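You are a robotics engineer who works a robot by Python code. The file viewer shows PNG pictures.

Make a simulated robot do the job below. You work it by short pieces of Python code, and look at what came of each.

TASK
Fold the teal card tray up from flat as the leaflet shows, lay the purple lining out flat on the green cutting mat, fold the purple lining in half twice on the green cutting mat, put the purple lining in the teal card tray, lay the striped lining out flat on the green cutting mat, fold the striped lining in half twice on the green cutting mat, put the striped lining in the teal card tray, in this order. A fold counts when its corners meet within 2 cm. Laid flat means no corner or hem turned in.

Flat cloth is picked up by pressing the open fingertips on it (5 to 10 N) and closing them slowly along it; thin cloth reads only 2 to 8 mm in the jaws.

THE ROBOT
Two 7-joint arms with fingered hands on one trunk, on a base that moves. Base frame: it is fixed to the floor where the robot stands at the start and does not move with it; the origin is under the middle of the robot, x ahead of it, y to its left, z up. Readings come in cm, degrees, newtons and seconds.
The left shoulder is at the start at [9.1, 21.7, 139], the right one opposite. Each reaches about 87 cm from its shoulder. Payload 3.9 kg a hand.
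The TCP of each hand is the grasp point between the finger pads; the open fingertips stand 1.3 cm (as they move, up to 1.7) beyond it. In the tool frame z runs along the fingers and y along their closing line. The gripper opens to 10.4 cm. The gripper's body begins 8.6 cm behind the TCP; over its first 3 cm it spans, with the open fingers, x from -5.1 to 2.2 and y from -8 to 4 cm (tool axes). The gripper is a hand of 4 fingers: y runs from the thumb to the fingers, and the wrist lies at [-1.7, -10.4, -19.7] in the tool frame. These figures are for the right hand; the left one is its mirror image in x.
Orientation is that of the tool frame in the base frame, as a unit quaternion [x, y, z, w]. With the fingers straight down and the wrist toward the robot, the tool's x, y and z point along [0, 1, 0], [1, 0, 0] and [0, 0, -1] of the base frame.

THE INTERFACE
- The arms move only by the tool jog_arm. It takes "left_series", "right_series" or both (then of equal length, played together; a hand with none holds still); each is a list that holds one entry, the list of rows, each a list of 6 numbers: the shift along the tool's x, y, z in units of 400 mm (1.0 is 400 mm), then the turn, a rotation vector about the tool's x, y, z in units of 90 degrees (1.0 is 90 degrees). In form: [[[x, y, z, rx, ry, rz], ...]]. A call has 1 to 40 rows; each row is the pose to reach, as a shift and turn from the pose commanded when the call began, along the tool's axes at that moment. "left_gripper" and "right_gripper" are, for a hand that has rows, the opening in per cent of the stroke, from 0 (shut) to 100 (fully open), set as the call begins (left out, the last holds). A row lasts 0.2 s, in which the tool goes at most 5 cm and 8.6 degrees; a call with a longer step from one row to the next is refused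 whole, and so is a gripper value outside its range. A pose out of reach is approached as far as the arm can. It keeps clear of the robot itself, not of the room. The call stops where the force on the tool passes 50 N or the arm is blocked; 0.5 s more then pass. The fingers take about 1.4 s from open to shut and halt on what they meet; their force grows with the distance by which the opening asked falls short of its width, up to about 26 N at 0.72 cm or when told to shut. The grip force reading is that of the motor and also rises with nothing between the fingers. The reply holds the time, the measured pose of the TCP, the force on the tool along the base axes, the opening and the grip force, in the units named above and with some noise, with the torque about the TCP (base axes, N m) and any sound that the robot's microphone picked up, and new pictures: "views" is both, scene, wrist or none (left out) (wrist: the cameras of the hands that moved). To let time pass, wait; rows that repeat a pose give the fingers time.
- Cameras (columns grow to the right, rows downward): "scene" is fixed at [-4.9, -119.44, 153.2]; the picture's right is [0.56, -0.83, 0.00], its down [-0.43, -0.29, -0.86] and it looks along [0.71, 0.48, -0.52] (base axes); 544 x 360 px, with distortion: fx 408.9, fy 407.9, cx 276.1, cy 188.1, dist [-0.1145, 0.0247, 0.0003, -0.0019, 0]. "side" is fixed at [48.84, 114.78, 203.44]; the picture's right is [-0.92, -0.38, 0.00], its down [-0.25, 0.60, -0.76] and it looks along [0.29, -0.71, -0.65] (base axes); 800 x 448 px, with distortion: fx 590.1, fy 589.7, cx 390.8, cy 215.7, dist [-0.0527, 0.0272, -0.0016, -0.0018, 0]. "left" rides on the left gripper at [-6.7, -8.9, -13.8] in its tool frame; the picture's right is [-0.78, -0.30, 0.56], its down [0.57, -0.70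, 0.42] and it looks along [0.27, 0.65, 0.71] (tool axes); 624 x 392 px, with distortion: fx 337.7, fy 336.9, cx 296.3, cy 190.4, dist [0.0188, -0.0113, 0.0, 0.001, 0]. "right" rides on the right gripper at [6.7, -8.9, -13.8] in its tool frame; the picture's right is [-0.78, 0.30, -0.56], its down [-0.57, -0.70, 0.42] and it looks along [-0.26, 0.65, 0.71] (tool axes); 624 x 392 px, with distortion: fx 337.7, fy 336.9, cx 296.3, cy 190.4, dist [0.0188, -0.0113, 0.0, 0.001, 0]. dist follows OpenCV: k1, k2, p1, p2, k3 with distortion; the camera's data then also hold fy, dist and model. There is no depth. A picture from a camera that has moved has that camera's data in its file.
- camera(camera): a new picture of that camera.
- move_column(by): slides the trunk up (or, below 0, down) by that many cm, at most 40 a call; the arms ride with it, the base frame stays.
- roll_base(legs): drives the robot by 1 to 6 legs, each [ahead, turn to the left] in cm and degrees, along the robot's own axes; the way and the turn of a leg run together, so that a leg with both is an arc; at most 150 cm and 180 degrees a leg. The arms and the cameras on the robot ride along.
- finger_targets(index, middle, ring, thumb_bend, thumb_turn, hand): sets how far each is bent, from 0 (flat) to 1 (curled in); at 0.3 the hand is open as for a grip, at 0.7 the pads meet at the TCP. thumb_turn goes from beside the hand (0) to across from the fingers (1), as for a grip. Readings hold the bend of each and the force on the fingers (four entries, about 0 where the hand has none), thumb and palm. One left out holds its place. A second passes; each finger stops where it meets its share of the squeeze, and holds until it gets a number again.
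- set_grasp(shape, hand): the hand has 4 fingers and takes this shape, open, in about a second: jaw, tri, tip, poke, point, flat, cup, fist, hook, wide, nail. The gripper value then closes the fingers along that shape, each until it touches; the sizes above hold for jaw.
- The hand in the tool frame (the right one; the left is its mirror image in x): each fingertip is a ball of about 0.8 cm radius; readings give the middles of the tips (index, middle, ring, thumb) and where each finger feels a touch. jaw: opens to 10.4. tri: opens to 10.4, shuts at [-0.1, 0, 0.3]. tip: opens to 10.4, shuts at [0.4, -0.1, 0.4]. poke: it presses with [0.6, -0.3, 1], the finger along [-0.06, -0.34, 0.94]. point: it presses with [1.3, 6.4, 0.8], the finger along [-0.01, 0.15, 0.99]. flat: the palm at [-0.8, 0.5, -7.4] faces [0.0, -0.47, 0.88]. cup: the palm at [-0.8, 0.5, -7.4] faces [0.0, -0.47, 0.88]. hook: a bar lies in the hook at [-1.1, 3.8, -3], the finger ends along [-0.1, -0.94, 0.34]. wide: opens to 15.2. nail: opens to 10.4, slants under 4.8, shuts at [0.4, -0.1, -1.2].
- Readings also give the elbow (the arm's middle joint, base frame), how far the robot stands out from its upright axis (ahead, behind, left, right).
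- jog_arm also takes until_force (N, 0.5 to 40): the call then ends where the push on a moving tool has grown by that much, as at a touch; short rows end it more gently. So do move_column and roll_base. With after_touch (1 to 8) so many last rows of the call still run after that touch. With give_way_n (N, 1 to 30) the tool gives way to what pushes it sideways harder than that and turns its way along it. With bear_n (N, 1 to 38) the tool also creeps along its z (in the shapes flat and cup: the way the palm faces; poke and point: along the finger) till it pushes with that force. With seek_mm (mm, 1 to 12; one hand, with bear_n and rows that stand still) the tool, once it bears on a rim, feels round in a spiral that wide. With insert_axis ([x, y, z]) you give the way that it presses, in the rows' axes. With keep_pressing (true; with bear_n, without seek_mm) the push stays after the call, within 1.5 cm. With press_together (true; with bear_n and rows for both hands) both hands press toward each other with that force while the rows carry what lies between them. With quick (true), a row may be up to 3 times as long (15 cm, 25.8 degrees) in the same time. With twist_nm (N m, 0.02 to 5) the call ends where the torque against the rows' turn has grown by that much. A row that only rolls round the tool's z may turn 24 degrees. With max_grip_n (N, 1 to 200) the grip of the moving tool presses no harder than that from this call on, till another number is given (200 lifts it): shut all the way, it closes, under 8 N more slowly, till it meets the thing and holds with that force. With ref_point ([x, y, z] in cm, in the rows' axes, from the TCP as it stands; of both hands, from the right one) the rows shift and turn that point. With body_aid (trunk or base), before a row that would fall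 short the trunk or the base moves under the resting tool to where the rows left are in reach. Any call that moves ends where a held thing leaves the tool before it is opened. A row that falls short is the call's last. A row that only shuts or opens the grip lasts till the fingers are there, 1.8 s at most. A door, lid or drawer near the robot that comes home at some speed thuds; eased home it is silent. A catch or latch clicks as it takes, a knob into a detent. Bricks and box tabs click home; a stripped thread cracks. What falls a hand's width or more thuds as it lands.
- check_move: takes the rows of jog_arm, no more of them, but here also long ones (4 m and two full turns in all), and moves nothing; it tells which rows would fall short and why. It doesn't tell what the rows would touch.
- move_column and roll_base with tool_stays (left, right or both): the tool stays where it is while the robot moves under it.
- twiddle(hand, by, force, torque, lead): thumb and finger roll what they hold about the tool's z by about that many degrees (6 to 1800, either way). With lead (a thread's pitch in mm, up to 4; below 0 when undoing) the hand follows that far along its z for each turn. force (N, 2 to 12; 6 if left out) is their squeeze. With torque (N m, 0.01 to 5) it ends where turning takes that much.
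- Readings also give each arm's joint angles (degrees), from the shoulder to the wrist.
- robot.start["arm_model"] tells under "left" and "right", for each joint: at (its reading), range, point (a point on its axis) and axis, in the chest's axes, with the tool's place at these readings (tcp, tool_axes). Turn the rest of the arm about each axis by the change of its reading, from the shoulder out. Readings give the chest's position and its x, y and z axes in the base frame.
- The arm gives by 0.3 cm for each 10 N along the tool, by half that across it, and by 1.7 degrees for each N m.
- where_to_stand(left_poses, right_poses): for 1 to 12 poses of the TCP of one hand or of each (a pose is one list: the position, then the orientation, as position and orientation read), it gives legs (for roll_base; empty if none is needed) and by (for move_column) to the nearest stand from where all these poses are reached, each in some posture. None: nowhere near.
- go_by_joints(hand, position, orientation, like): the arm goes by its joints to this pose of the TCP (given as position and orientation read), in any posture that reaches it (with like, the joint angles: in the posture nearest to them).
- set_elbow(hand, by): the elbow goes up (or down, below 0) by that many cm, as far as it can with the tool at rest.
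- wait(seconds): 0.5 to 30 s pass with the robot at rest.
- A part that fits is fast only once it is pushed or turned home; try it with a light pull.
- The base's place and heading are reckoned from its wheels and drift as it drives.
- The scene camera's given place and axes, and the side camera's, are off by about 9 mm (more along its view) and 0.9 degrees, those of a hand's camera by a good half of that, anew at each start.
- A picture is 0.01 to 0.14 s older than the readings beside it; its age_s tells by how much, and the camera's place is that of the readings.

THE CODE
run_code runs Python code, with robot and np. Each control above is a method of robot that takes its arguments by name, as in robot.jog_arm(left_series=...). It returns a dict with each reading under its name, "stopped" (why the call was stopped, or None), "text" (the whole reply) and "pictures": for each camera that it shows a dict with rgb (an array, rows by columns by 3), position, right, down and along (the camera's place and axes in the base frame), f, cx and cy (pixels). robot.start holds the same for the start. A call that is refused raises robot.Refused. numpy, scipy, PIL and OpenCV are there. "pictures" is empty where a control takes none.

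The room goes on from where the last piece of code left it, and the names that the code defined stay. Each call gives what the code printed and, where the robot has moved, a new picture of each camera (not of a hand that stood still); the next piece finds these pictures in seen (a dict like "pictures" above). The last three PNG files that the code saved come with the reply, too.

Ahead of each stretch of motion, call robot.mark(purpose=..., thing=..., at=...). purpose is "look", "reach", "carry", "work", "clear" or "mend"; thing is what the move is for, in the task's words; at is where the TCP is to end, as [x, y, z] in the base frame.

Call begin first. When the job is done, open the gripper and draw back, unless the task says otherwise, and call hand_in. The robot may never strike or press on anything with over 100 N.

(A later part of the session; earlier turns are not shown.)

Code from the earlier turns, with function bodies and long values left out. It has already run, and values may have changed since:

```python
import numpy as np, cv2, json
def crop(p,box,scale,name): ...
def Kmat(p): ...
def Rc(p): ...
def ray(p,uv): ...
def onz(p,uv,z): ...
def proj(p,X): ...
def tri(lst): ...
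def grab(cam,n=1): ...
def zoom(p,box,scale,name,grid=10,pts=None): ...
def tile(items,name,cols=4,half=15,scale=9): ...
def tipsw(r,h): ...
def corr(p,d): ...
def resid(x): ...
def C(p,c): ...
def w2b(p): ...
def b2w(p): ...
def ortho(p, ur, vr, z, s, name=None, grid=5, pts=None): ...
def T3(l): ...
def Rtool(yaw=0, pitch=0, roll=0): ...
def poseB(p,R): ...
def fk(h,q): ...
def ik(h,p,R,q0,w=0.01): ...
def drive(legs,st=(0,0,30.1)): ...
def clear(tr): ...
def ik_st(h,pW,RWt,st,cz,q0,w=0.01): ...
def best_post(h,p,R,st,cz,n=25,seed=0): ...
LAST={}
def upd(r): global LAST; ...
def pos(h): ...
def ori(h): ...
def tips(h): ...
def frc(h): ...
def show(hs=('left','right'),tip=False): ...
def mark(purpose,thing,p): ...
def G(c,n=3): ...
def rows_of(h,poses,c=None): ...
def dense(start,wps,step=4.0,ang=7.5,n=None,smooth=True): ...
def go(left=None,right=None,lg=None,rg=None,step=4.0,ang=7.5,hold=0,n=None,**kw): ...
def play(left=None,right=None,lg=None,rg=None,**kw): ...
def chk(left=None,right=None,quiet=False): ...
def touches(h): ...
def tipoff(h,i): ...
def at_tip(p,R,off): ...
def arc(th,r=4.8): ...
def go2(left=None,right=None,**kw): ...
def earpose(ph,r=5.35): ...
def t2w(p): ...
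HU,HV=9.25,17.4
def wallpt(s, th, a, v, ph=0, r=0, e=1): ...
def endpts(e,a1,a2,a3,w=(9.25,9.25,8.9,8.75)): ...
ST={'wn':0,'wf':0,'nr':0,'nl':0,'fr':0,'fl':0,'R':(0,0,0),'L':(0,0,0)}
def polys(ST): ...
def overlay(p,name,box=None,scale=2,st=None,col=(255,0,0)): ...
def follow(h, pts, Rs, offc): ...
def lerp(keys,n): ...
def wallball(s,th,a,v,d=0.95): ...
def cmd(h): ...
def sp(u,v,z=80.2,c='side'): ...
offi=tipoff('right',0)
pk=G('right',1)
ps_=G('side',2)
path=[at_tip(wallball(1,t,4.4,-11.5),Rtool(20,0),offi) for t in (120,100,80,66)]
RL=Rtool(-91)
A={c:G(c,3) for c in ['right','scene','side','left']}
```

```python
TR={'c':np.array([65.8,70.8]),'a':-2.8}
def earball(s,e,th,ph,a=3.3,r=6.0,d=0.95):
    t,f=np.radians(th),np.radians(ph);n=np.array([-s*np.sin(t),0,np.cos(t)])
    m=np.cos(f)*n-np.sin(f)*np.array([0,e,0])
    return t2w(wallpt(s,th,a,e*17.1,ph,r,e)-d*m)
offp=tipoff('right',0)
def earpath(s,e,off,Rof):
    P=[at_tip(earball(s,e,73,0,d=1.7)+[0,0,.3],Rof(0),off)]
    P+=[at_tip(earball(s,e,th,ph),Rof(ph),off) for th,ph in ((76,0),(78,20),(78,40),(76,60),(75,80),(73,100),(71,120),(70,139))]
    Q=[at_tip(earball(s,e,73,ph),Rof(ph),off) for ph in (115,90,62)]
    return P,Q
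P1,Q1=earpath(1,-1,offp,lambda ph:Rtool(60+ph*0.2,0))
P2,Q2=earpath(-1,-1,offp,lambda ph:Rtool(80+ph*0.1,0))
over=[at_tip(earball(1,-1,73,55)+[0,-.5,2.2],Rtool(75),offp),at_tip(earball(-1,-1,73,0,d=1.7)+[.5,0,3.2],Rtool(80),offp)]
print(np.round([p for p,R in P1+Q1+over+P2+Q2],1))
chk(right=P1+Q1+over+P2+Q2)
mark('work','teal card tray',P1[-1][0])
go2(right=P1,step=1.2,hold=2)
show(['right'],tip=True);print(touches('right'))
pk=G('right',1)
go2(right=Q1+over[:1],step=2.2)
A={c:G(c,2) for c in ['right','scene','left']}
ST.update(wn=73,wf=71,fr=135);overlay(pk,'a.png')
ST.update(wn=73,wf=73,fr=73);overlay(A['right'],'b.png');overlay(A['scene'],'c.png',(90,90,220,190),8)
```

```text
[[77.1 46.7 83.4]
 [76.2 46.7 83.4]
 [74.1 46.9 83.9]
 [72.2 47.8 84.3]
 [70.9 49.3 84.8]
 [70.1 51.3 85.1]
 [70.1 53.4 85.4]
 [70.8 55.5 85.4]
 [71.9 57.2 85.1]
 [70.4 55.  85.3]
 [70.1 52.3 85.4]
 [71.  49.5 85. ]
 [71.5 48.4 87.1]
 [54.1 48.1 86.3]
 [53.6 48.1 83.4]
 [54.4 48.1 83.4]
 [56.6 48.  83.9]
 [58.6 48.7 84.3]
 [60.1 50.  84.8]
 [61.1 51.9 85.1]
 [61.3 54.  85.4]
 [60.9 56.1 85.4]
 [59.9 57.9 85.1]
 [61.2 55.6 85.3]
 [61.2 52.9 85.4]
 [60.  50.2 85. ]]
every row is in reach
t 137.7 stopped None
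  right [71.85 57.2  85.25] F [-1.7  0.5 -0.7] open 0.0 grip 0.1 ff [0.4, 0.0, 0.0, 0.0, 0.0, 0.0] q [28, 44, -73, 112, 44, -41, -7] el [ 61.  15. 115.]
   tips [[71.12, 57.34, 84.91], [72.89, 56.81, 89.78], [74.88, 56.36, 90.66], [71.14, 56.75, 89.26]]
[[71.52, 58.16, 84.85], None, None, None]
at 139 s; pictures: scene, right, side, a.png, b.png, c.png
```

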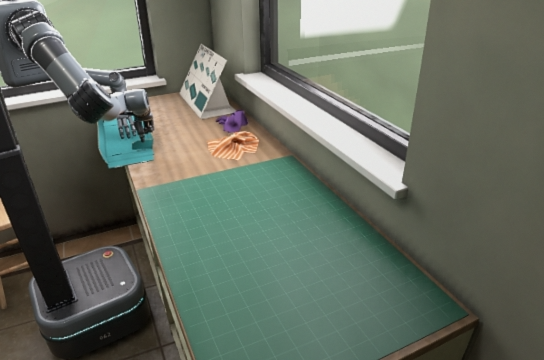

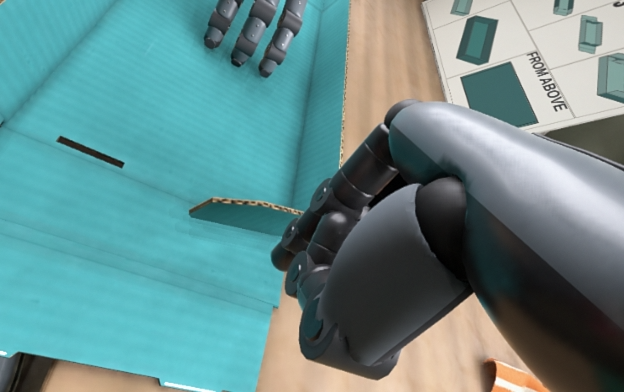

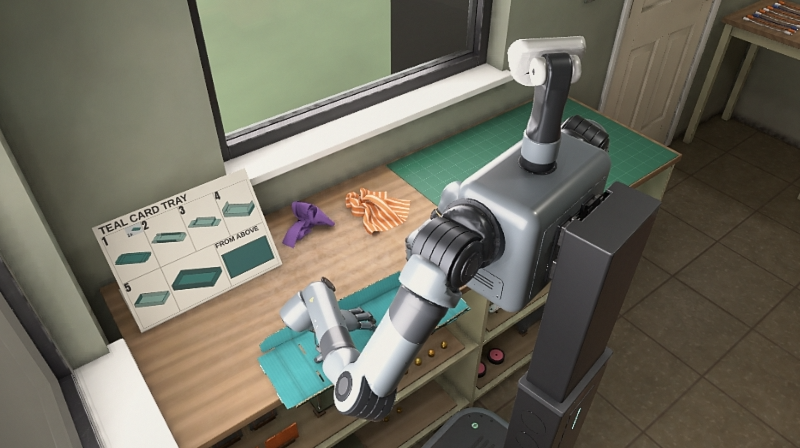

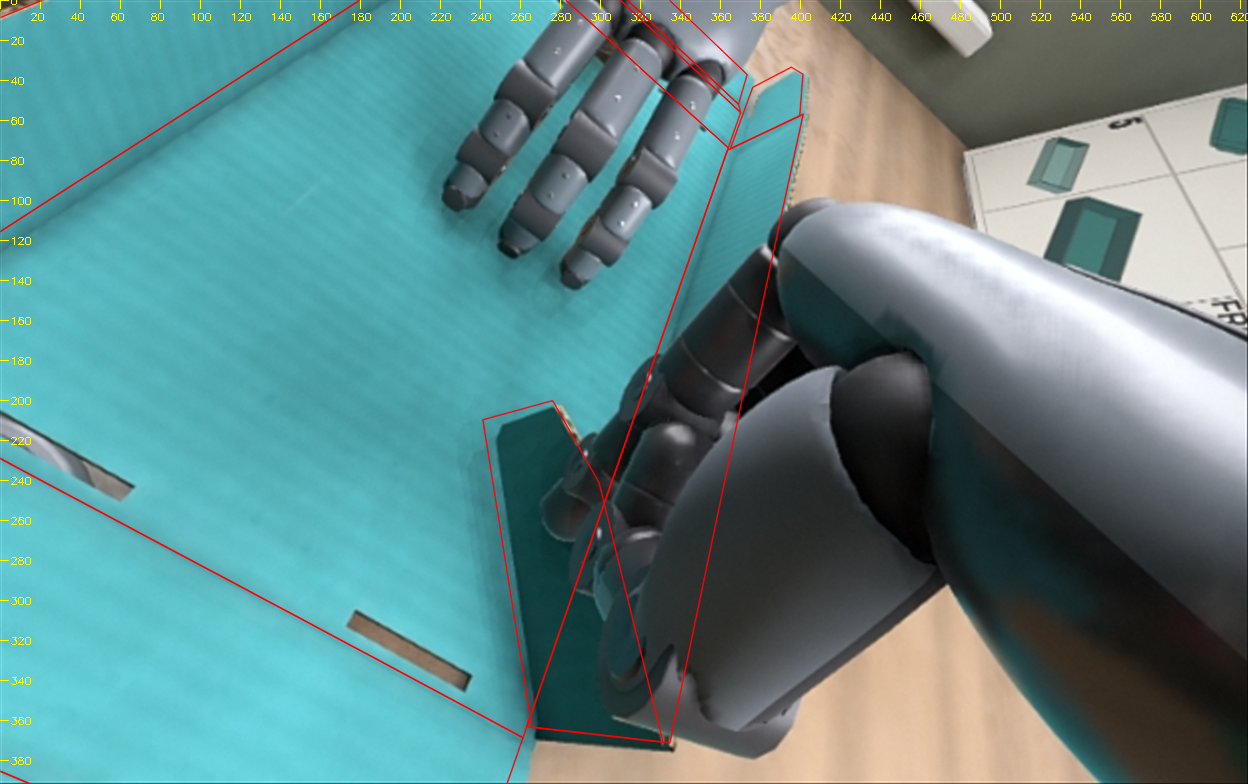

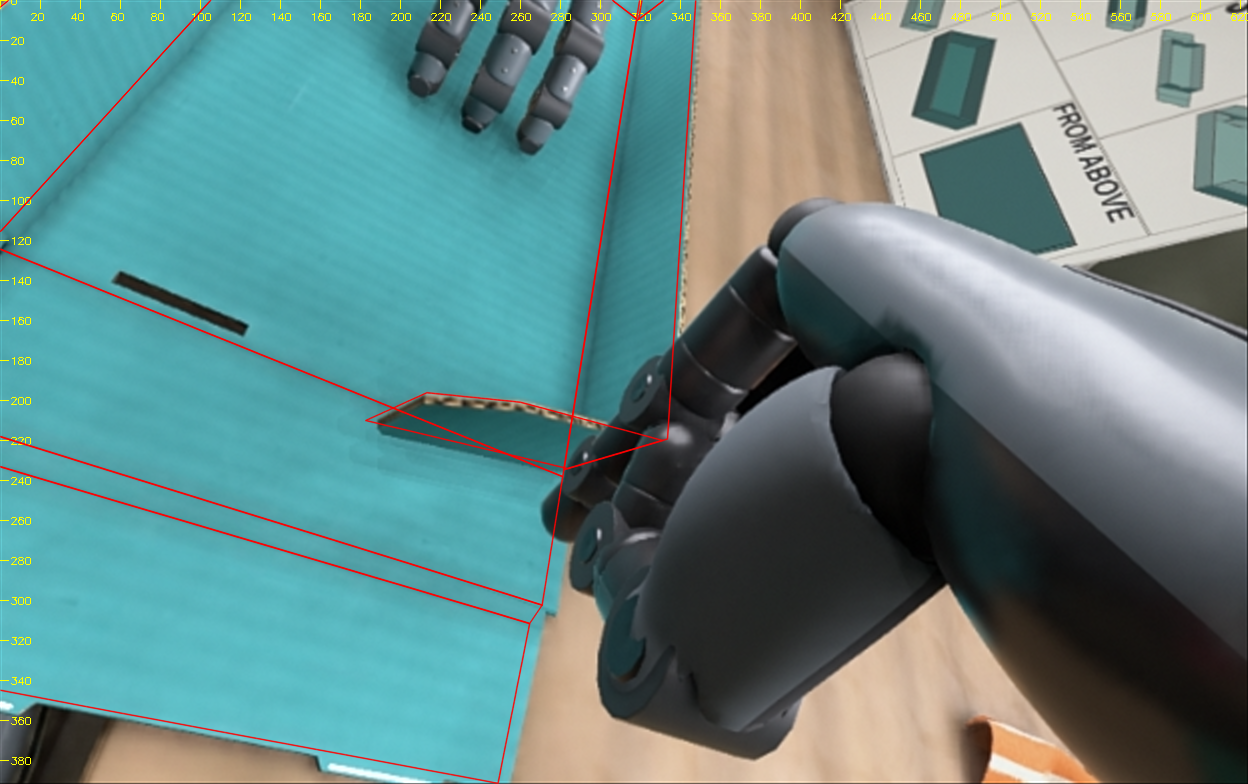

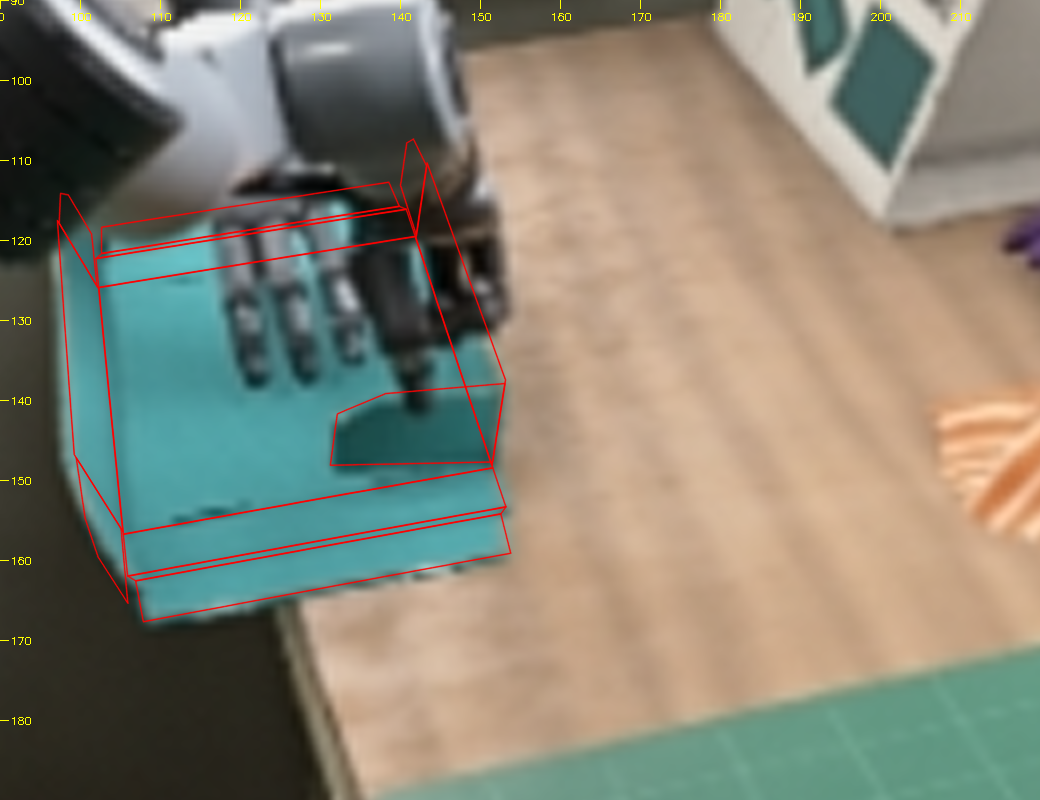

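```python
TR={'c':np.array([66.0,70.7]),'a':-2.8}
P2,Q2=earpath(-1,-1,offp,lambda ph:Rtool(80+ph*0.1,0))
mark('work','teal card tray',P2[-1][0])
go2(right=[at_tip(earball(-1,-1,73,0,d=1.7)+[.8,0,3.2],Rtool(80),offp),at_tip(earball(-1,-1,73,0,d=1.8)+[0,0,2.2],Rtool(80),offp)]+P2[:1],step=3)
go2(right=P2[1:],step=1.2,hold=1)
show(['right'],tip=True);print(touches('right'))
pk=G('right',1)
go2(right=Q2+[at_tip([60.6,44,88],Rtool(88,8),offp)],step=2.2)
A={c:G(c,2) for c in ['right','scene','left']}
ST.update(wn=71,wf=73,fr=71,nr=135);overlay(pk,'a.png')
ST.update(wn=73,nr=71);overlay(A['right'],'b.png');overlay(A['scene'],'c.png',(90,90,220,190),8)
```

```text
t 144.3 stopped None
  right [60.02 57.68 85.11] F [ 0.4 -0.6  0.3] open 0.0 grip 0.0 ff [0.4, 0.0, 0.0, 0.1, 0.0, 0.0] q [18, 44, -78, 123, 27, -45, -3] el [ 56.  14. 113.]
   tips [[59.31, 57.58, 84.75], [61.11, 57.42, 89.64], [63.14, 57.19, 90.51], [59.37, 57.17, 89.12]]
[[58.8, 58.27, 84.71], None, None, None]
at 146 s; pictures: scene, right, side, a.png, b.png, c.png
```

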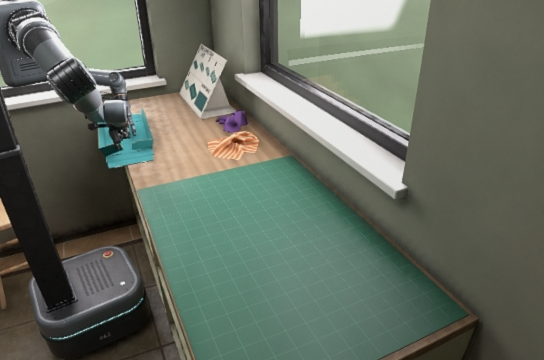

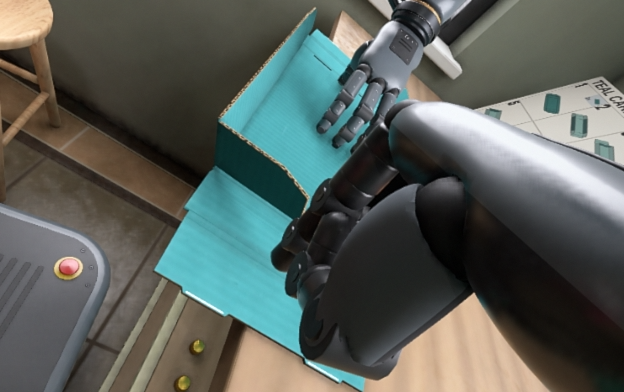

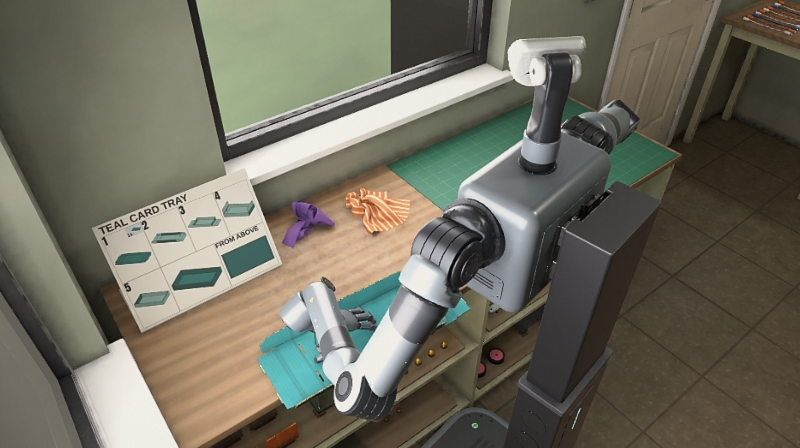

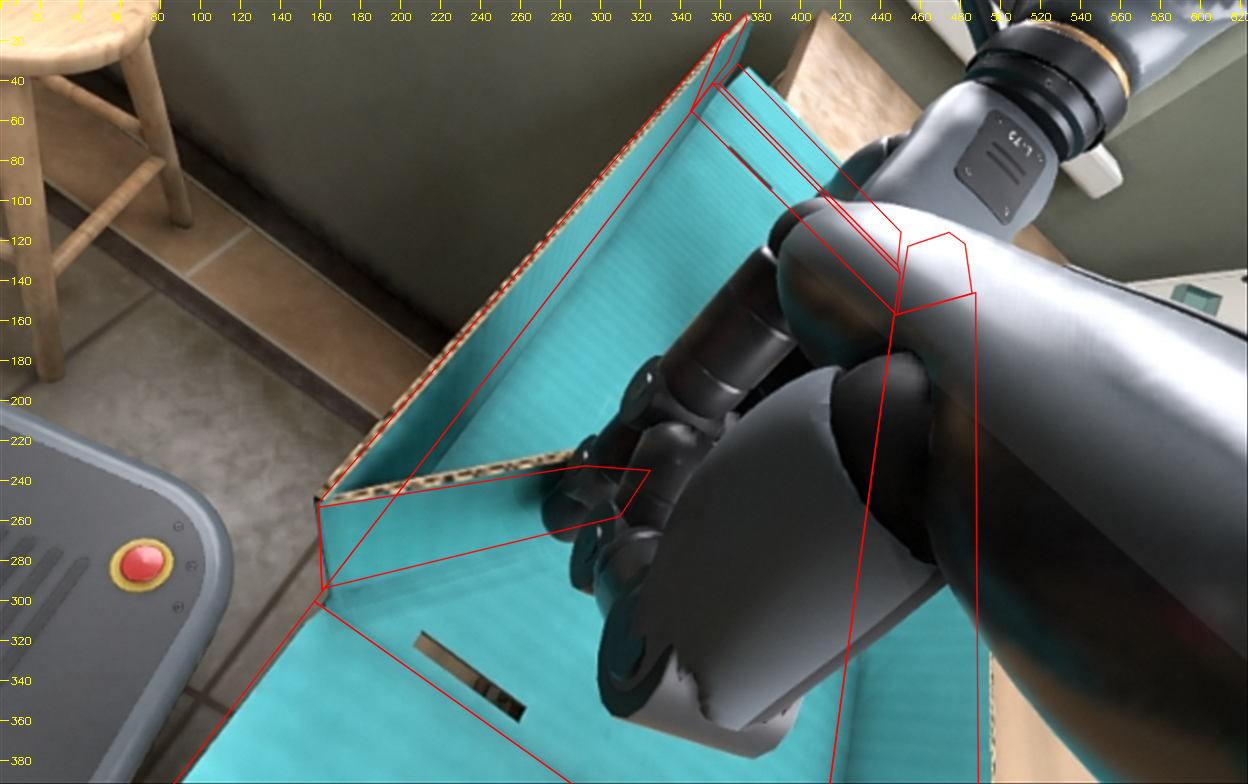

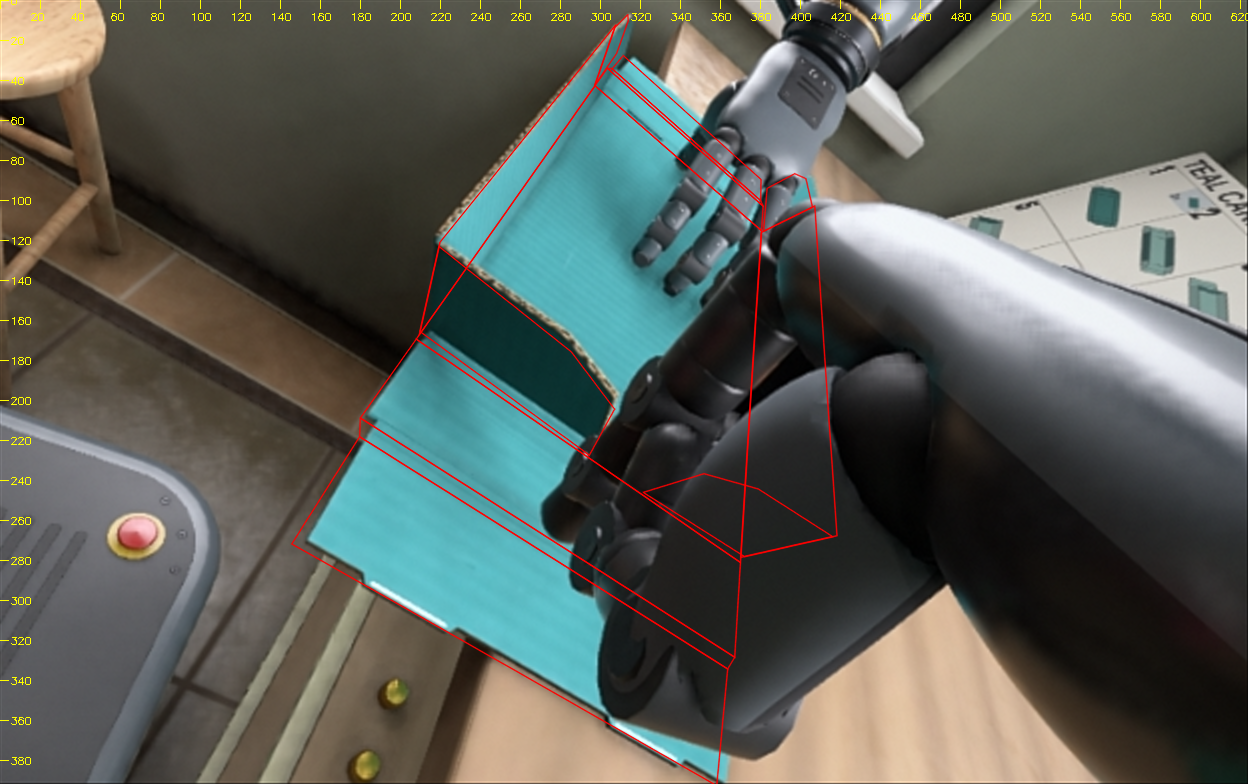

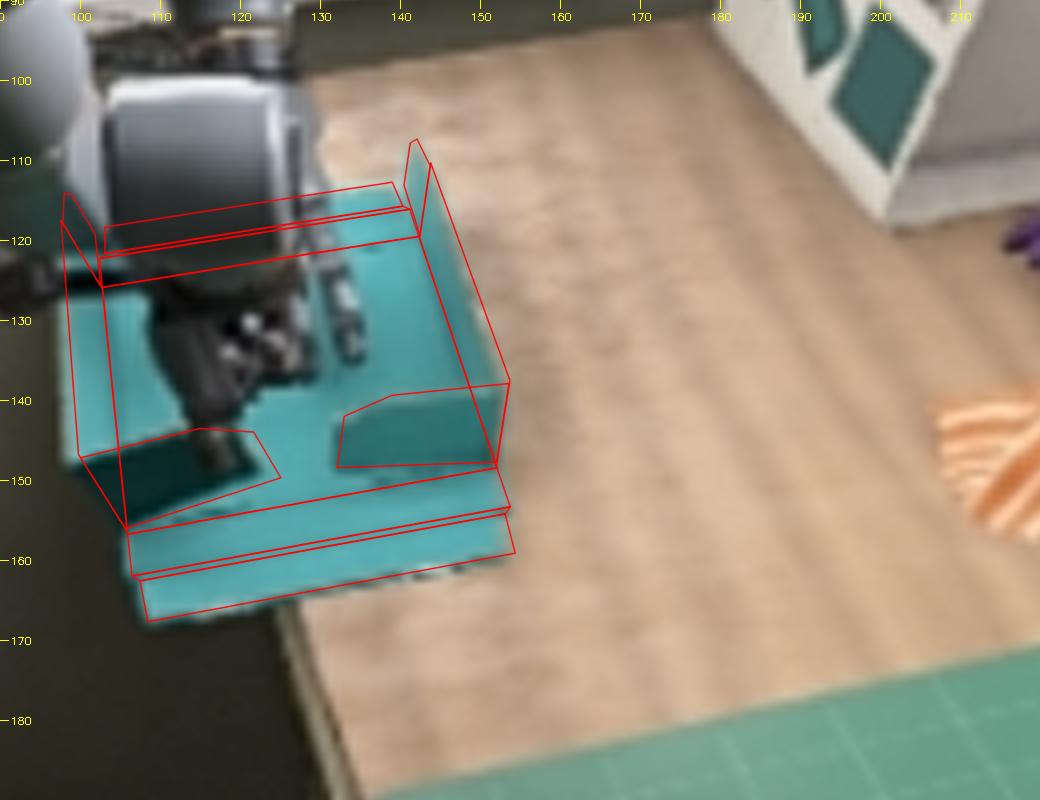

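```python
TR={'c':np.array([65.9,70.7]),'a':-2.8}
def E(e,x,s,h): return t2w([x,e*(HV-s),h])
def flapball(e,x,a1,a2,a3,a,d=0.95):
    p=np.array([0.,0.]);ang=0
    for L,q in zip((4.9,.7,a),(a1,a2,a3)):
        ang+=np.radians(q);p=p+L*np.array([-np.cos(ang),np.sin(ang)])
    p=p+d*np.array([-np.sin(ang),-np.cos(ang)])
    return E(e,x,*p)
mark('reach','teal card tray',[60,47,79.5])
upd(robot.set_grasp(shape='nail',hand='right'))
off=np.array([0.05,-3.03,-1.22]);YR=90+TR['a']
x0=-4.7
P=[at_tip(E(-1,x0,-12.4,4),Rtool(YR,20),off),at_tip(E(-1,x0,-12.2,1.5),Rtool(YR,26),off)]
go2(right=P,rg=40,step=1.5,hold=1)
show(['right'],tip=True)
off=tipoff('right',3)
P=[at_tip(E(-1,x0,-12.1,-1.25),Rtool(YR,27),off),at_tip(E(-1,x0,-9.4,-1.25),Rtool(YR,27),off)]
P+=[at_tip(flapball(-1,x,a1,a2,a2,3.8),Rtool(YR,pt),off) for x,a1,a2,pt in ((x0,5,0,26),(x0,15,2,25),(x0+1,28,4,23),(x0+3,42,6,20),(-0.5,55,8,18))]
print(np.round([p for p,R in P],1))
mark('work','teal card tray',P[-1][0])
go2(right=P,step=0.9,hold=2)
show(tip=True);print(touches('right'))
A={c:G(c,2) for c in ['right','scene','left']}
ST.update(R=(55,8,8));overlay(A['right'],'b.png');overlay(A['left'],'a.png');overlay(A['scene'],'c.png',(90,90,220,190),8)
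```

```text
t 149.5 stopped None
  right [59.98 44.65 82.09] F [-0.5  0.9 -0.2] open 4.13 grip 0.1 ff [0.0, 0.0, 0.0, 0.0, 0.1, 0.0] q [21, 70, -97, 116, 39, 18, -16] el [ 56.   5. 123.]
   tips [[59.04, 46.64, 84.41], [61.0, 42.35, 85.91], [62.91, 41.51, 86.63], [59.85, 41.51, 81.92]]
[[59.9 44.6 79.1]
 [60.  47.3 79.1]
 [60.  47.3 80.2]
 [60.  47.4 82.1]
 [61.1 48.1 84.3]
 [63.1 49.4 86.3]
 [64.4 51.2 87.8]]
t 154.2 stopped None
  left [66.25 77.36 79.62] F [ 0.6  1.2 15.6] open 15.2 grip 0.0 ff [0.1, 8.6, 0.1, 0.0, 6.3, 0.1] q [-2, 43, -28, 102, 75, -70, -83] el [ 36.  92. 111.]
   tips [[64.61, 69.16, 81.23], [67.15, 68.97, 81.11], [69.76, 68.93, 81.6], [66.43, 85.77, 81.03]]
  right [64.39 51.08 87.74] F [-1.  -2.1  0.3] open 4.11 grip 0.1 ff [0.0, 0.1, 0.1, 0.1, 1.6, 0.0] q [16, 66, -76, 127, 40, -11, -11] el [ 55.   6. 120.]
   tips [[63.49, 53.38, 89.78], [65.43, 49.31, 91.83], [67.35, 48.55, 92.64], [64.24, 47.94, 88.0]]
[None, None, None, [64.23, 48.59, 88.32]]
at 154 s; pictures: scene, right, side, b.png, a.png, c.png
```

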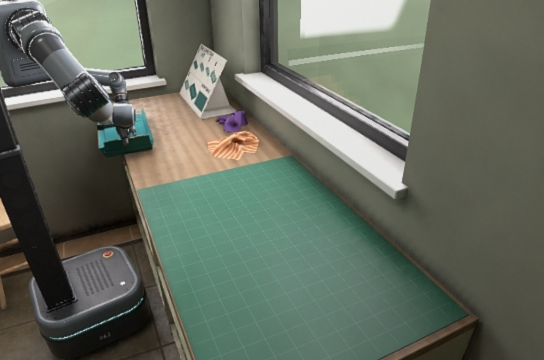

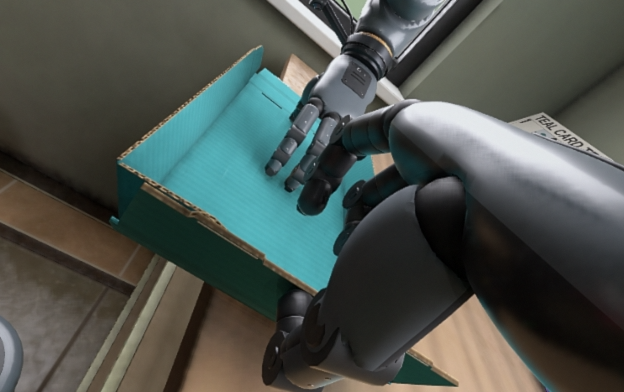

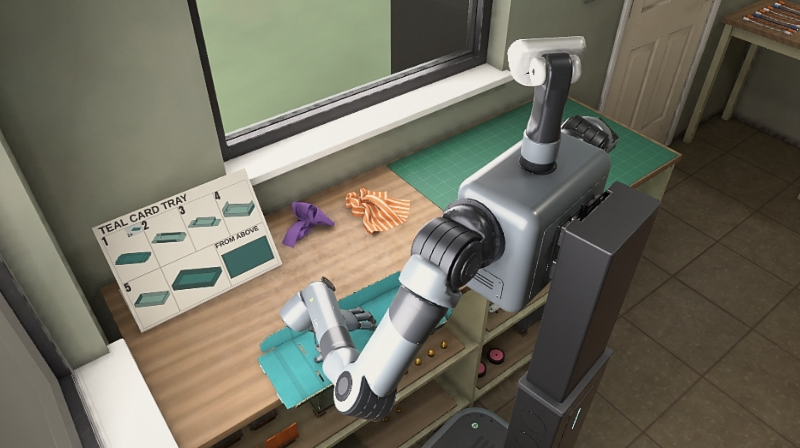

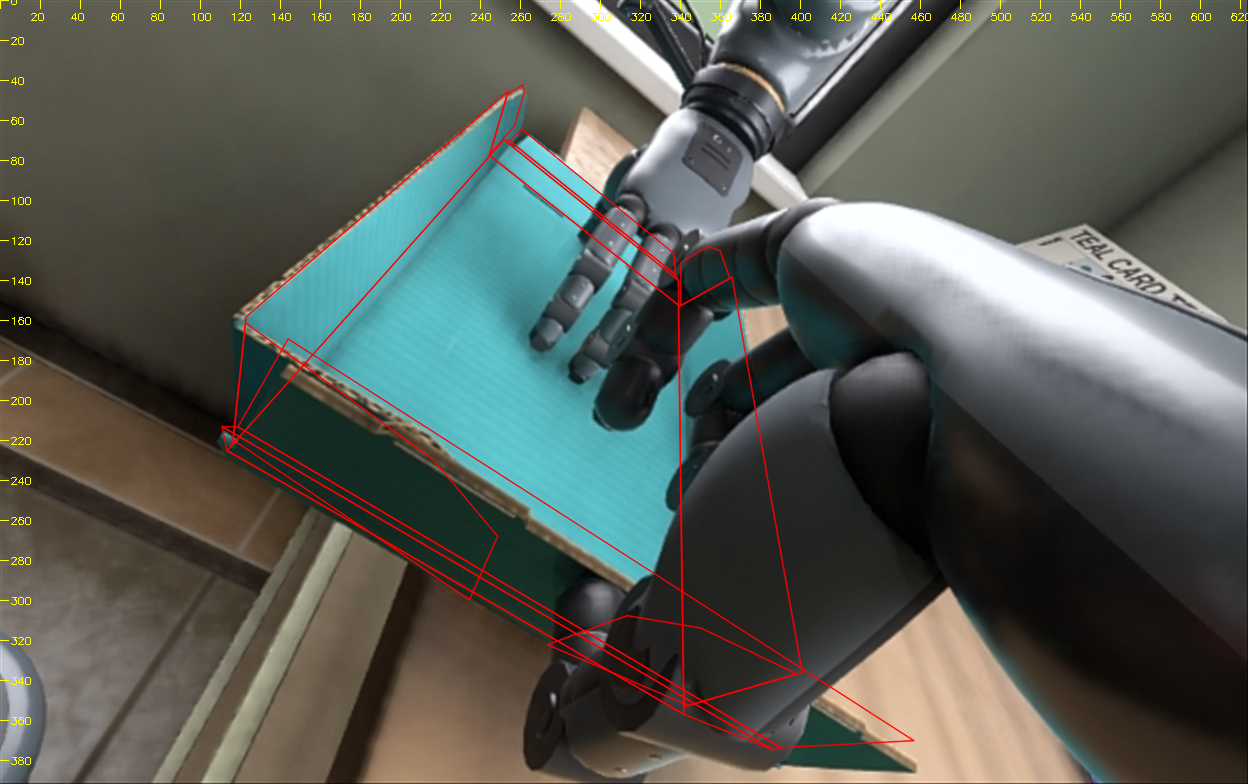

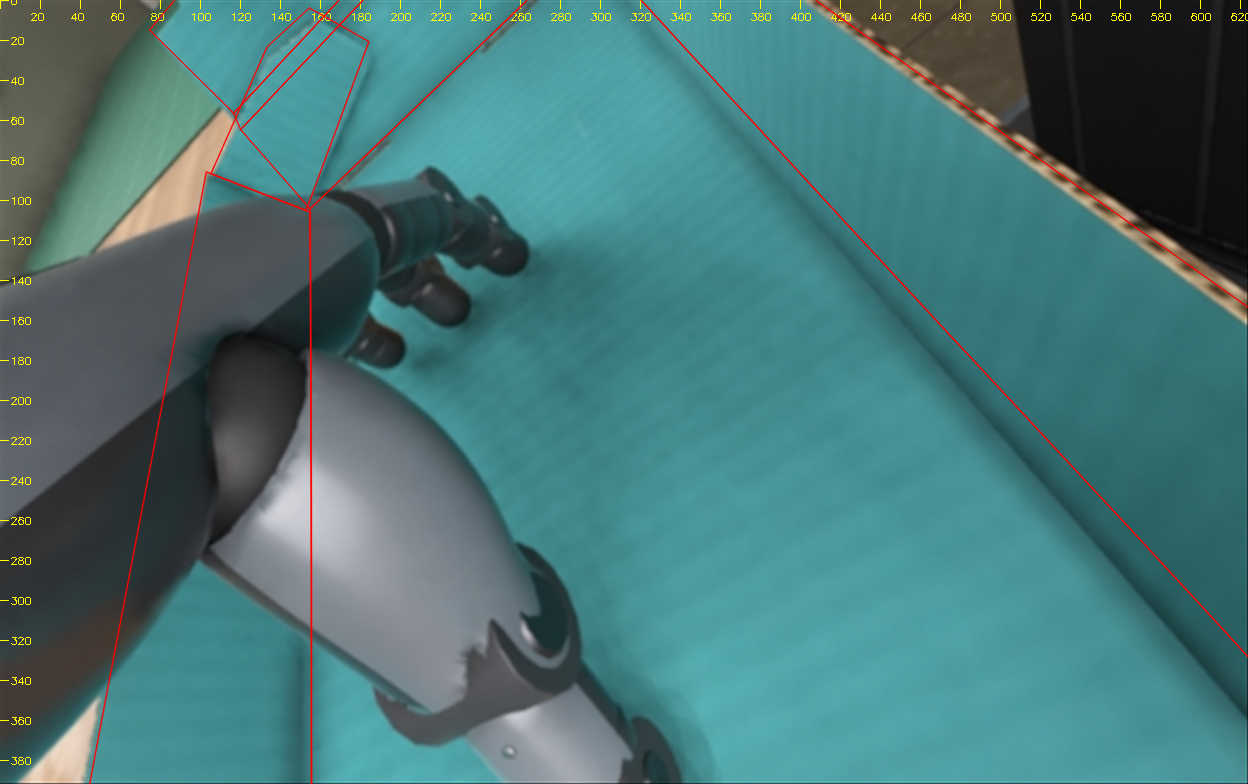

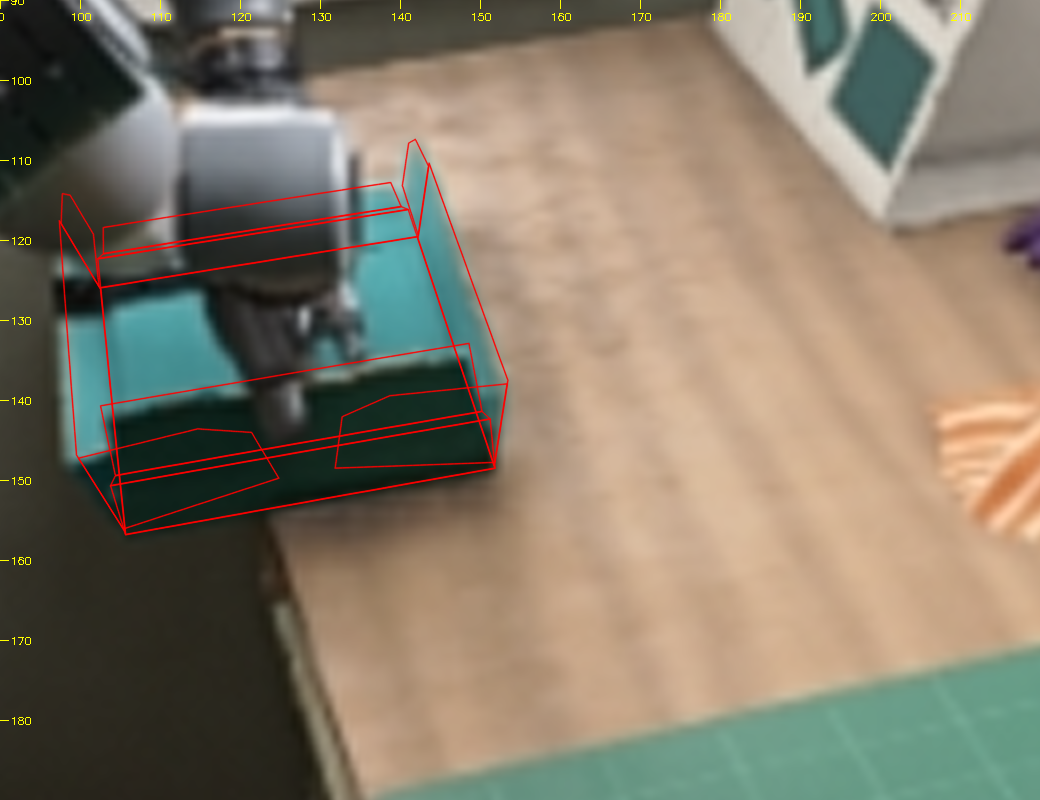

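```python
P=[at_tip(flapball(-1,0,a1,a2,a2,3.7),Rtool(YR,pt),off) for a1,a2,pt in ((68,9,18),(80,11,17),(89,16,16),(90,25,15),(90,35,14))]
mark('work','teal card tray',P[-1][0])
go2(right=P,step=0.9,hold=2)
show(tip=True);print(touches('right'))
A={c:G(c,2) for c in ['right','scene','left']}
ST.update(R=(90,35,35),nr=92,fr=92);overlay(A['right'],'b.png');overlay(A['left'],'a.png');overlay(A['scene'],'c.png',(90,90,220,190),8)
```

```text
t 157.1 stopped None
  left [66.24 77.36 79.63] F [-0.4  1.9 15. ] open 15.19 grip 0.1 ff [0.1, 8.8, 0.0, 0.0, 6.4, 0.1] q [-2, 43, -28, 102, 75, -70, -83] el [ 36.  92. 111.]
   tips [[64.6, 69.16, 81.24], [67.13, 68.97, 81.12], [69.75, 68.93, 81.61], [66.41, 85.78, 81.04]]
  right [65.29 60.14 87.25] F [-0.4 -3.   2. ] open 4.15 grip 0.0 ff [0.0, 0.0, 0.1, 0.0, 3.5, 0.0] q [18, 46, -73, 119, 32, -28, -4] el [ 56.  13. 113.]
   tips [[64.37, 62.59, 89.1], [66.36, 58.72, 91.46], [68.28, 58.06, 92.33], [65.18, 57.04, 87.76]]
[None, None, None, [64.61, 57.7, 87.17]]
at 157 s; pictures: scene, right, side, b.png, a.png, c.png
```

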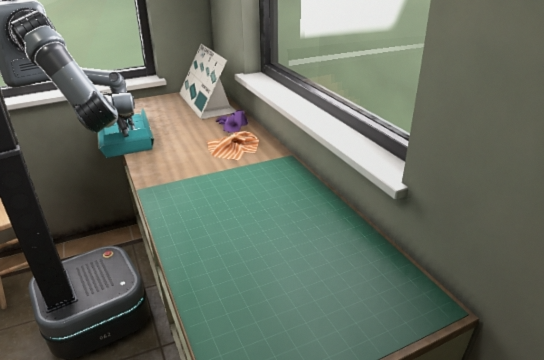

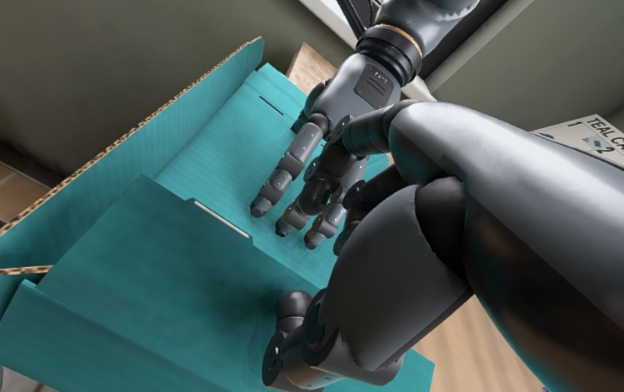

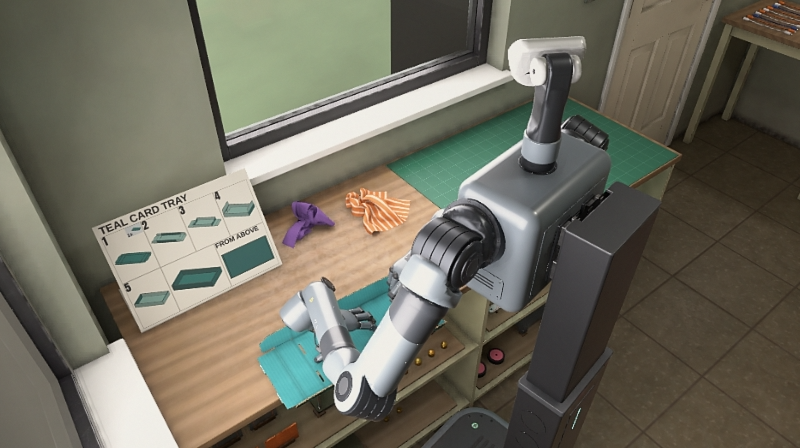

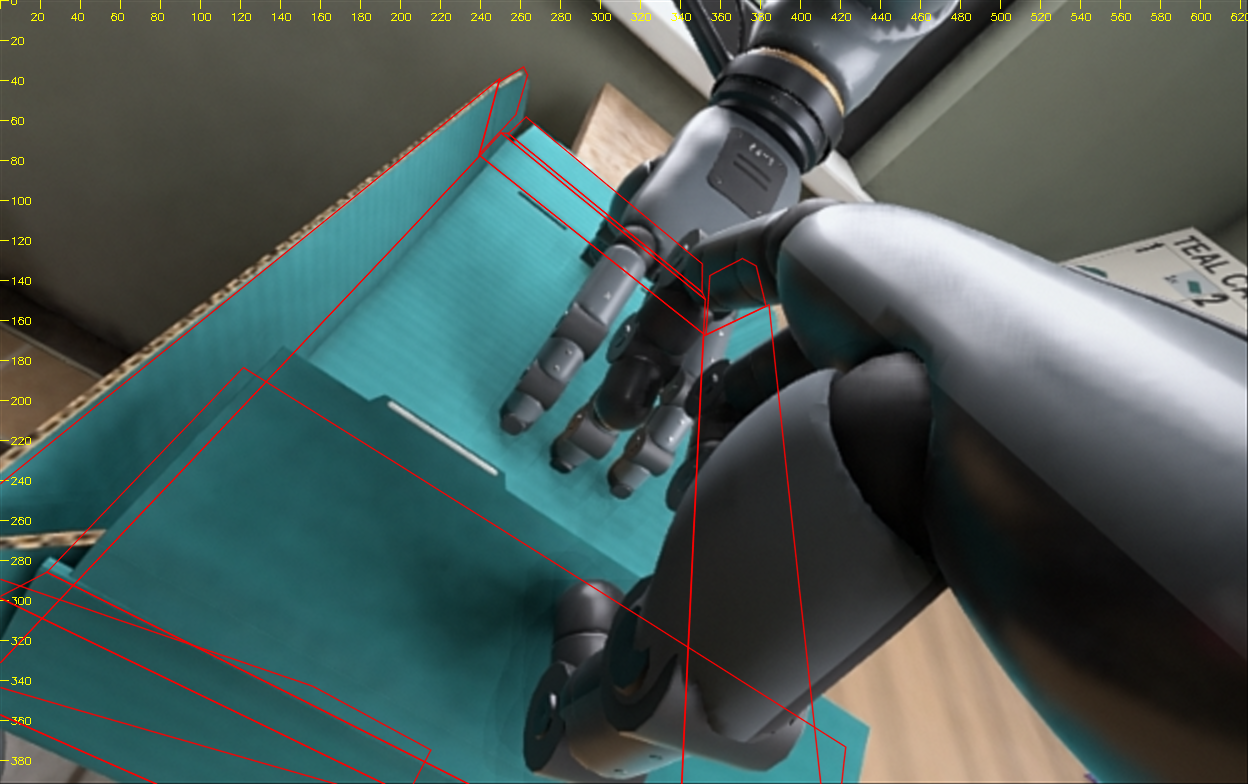

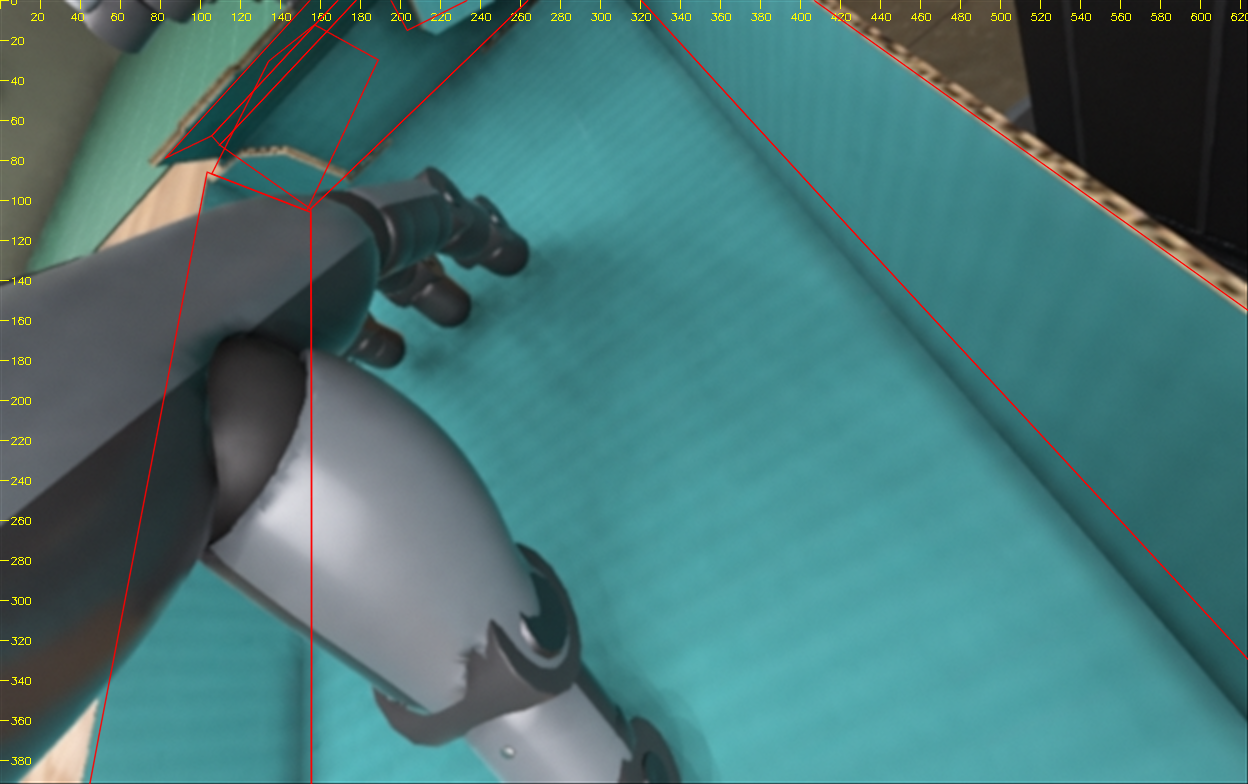

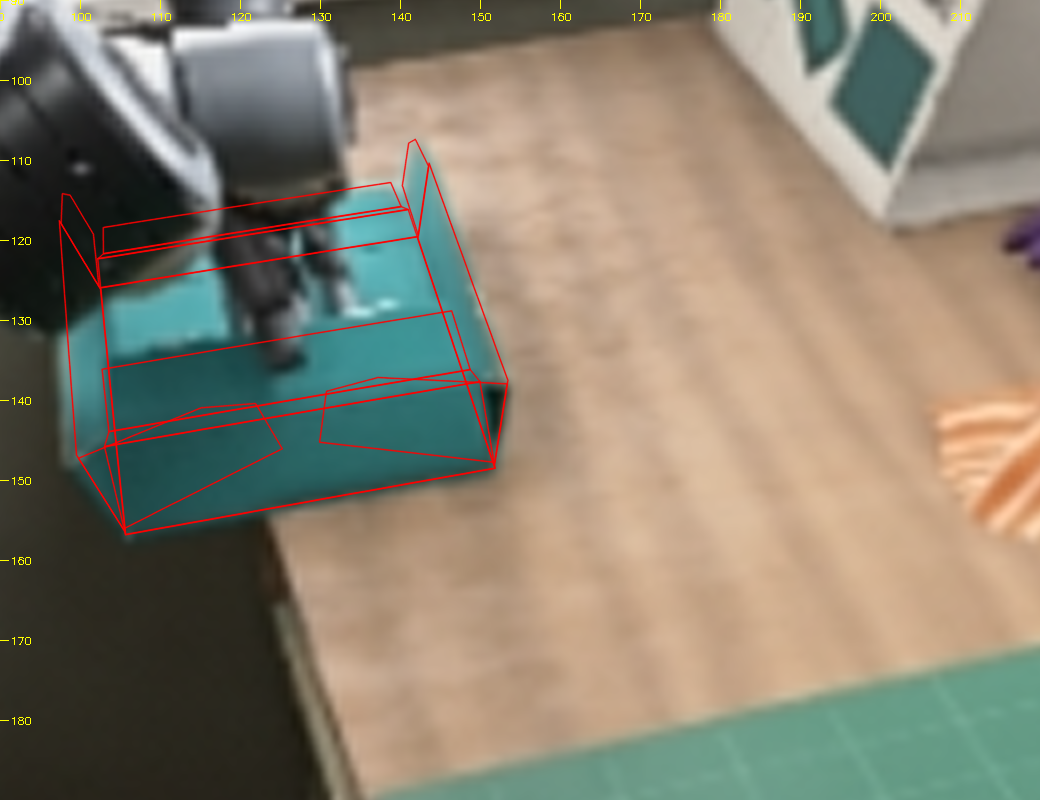

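```python
P=[at_tip(flapball(-1,0,a1,a2,a2,3.6),Rtool(YR,pt),off) for a1,a2,pt in ((88,22,15),(75,14,17),(55,10,19),(40,7,21))]
mark('clear','teal card tray',P[-1][0])
go2(right=P,step=1.8,hold=2)
show(tip=True);print(touches('right'))
A={c:G(c,2) for c in ['right','scene','left']}
ST.update(R=(48,10,10),nr=75,fr=75);overlay(A['right'],'b.png');overlay(A['left'],'a.png');overlay(A['scene'],'c.png',(90,90,220,190),8)
```

```text
t 159.0 stopped None
  left [66.24 77.37 79.62] F [-0.6  0.  14.5] open 15.19 grip 0.1 ff [0.0, 8.3, 0.0, 0.1, 6.6, 0.0] q [-2, 43, -28, 102, 75, -70, -83] el [ 36.  92. 111.]
   tips [[64.6, 69.18, 81.23], [67.14, 68.98, 81.11], [69.75, 68.94, 81.6], [66.42, 85.79, 81.03]]
  right [64.75 49.24 86.11] F [-0.2  0.2 -0.6] open 4.15 grip 0.0 ff [0.0, 0.0, 0.0, 0.0, 0.0, 0.1] q [21, 69, -84, 124, 45, -1, -14] el [ 57.   6. 122.]
   tips [[63.85, 51.44, 88.25], [65.78, 47.28, 90.11], [67.69, 46.49, 90.9], [64.5, 46.1, 86.3]]
None
at 159 s; pictures: scene, right, side, b.png, a.png, c.png
```

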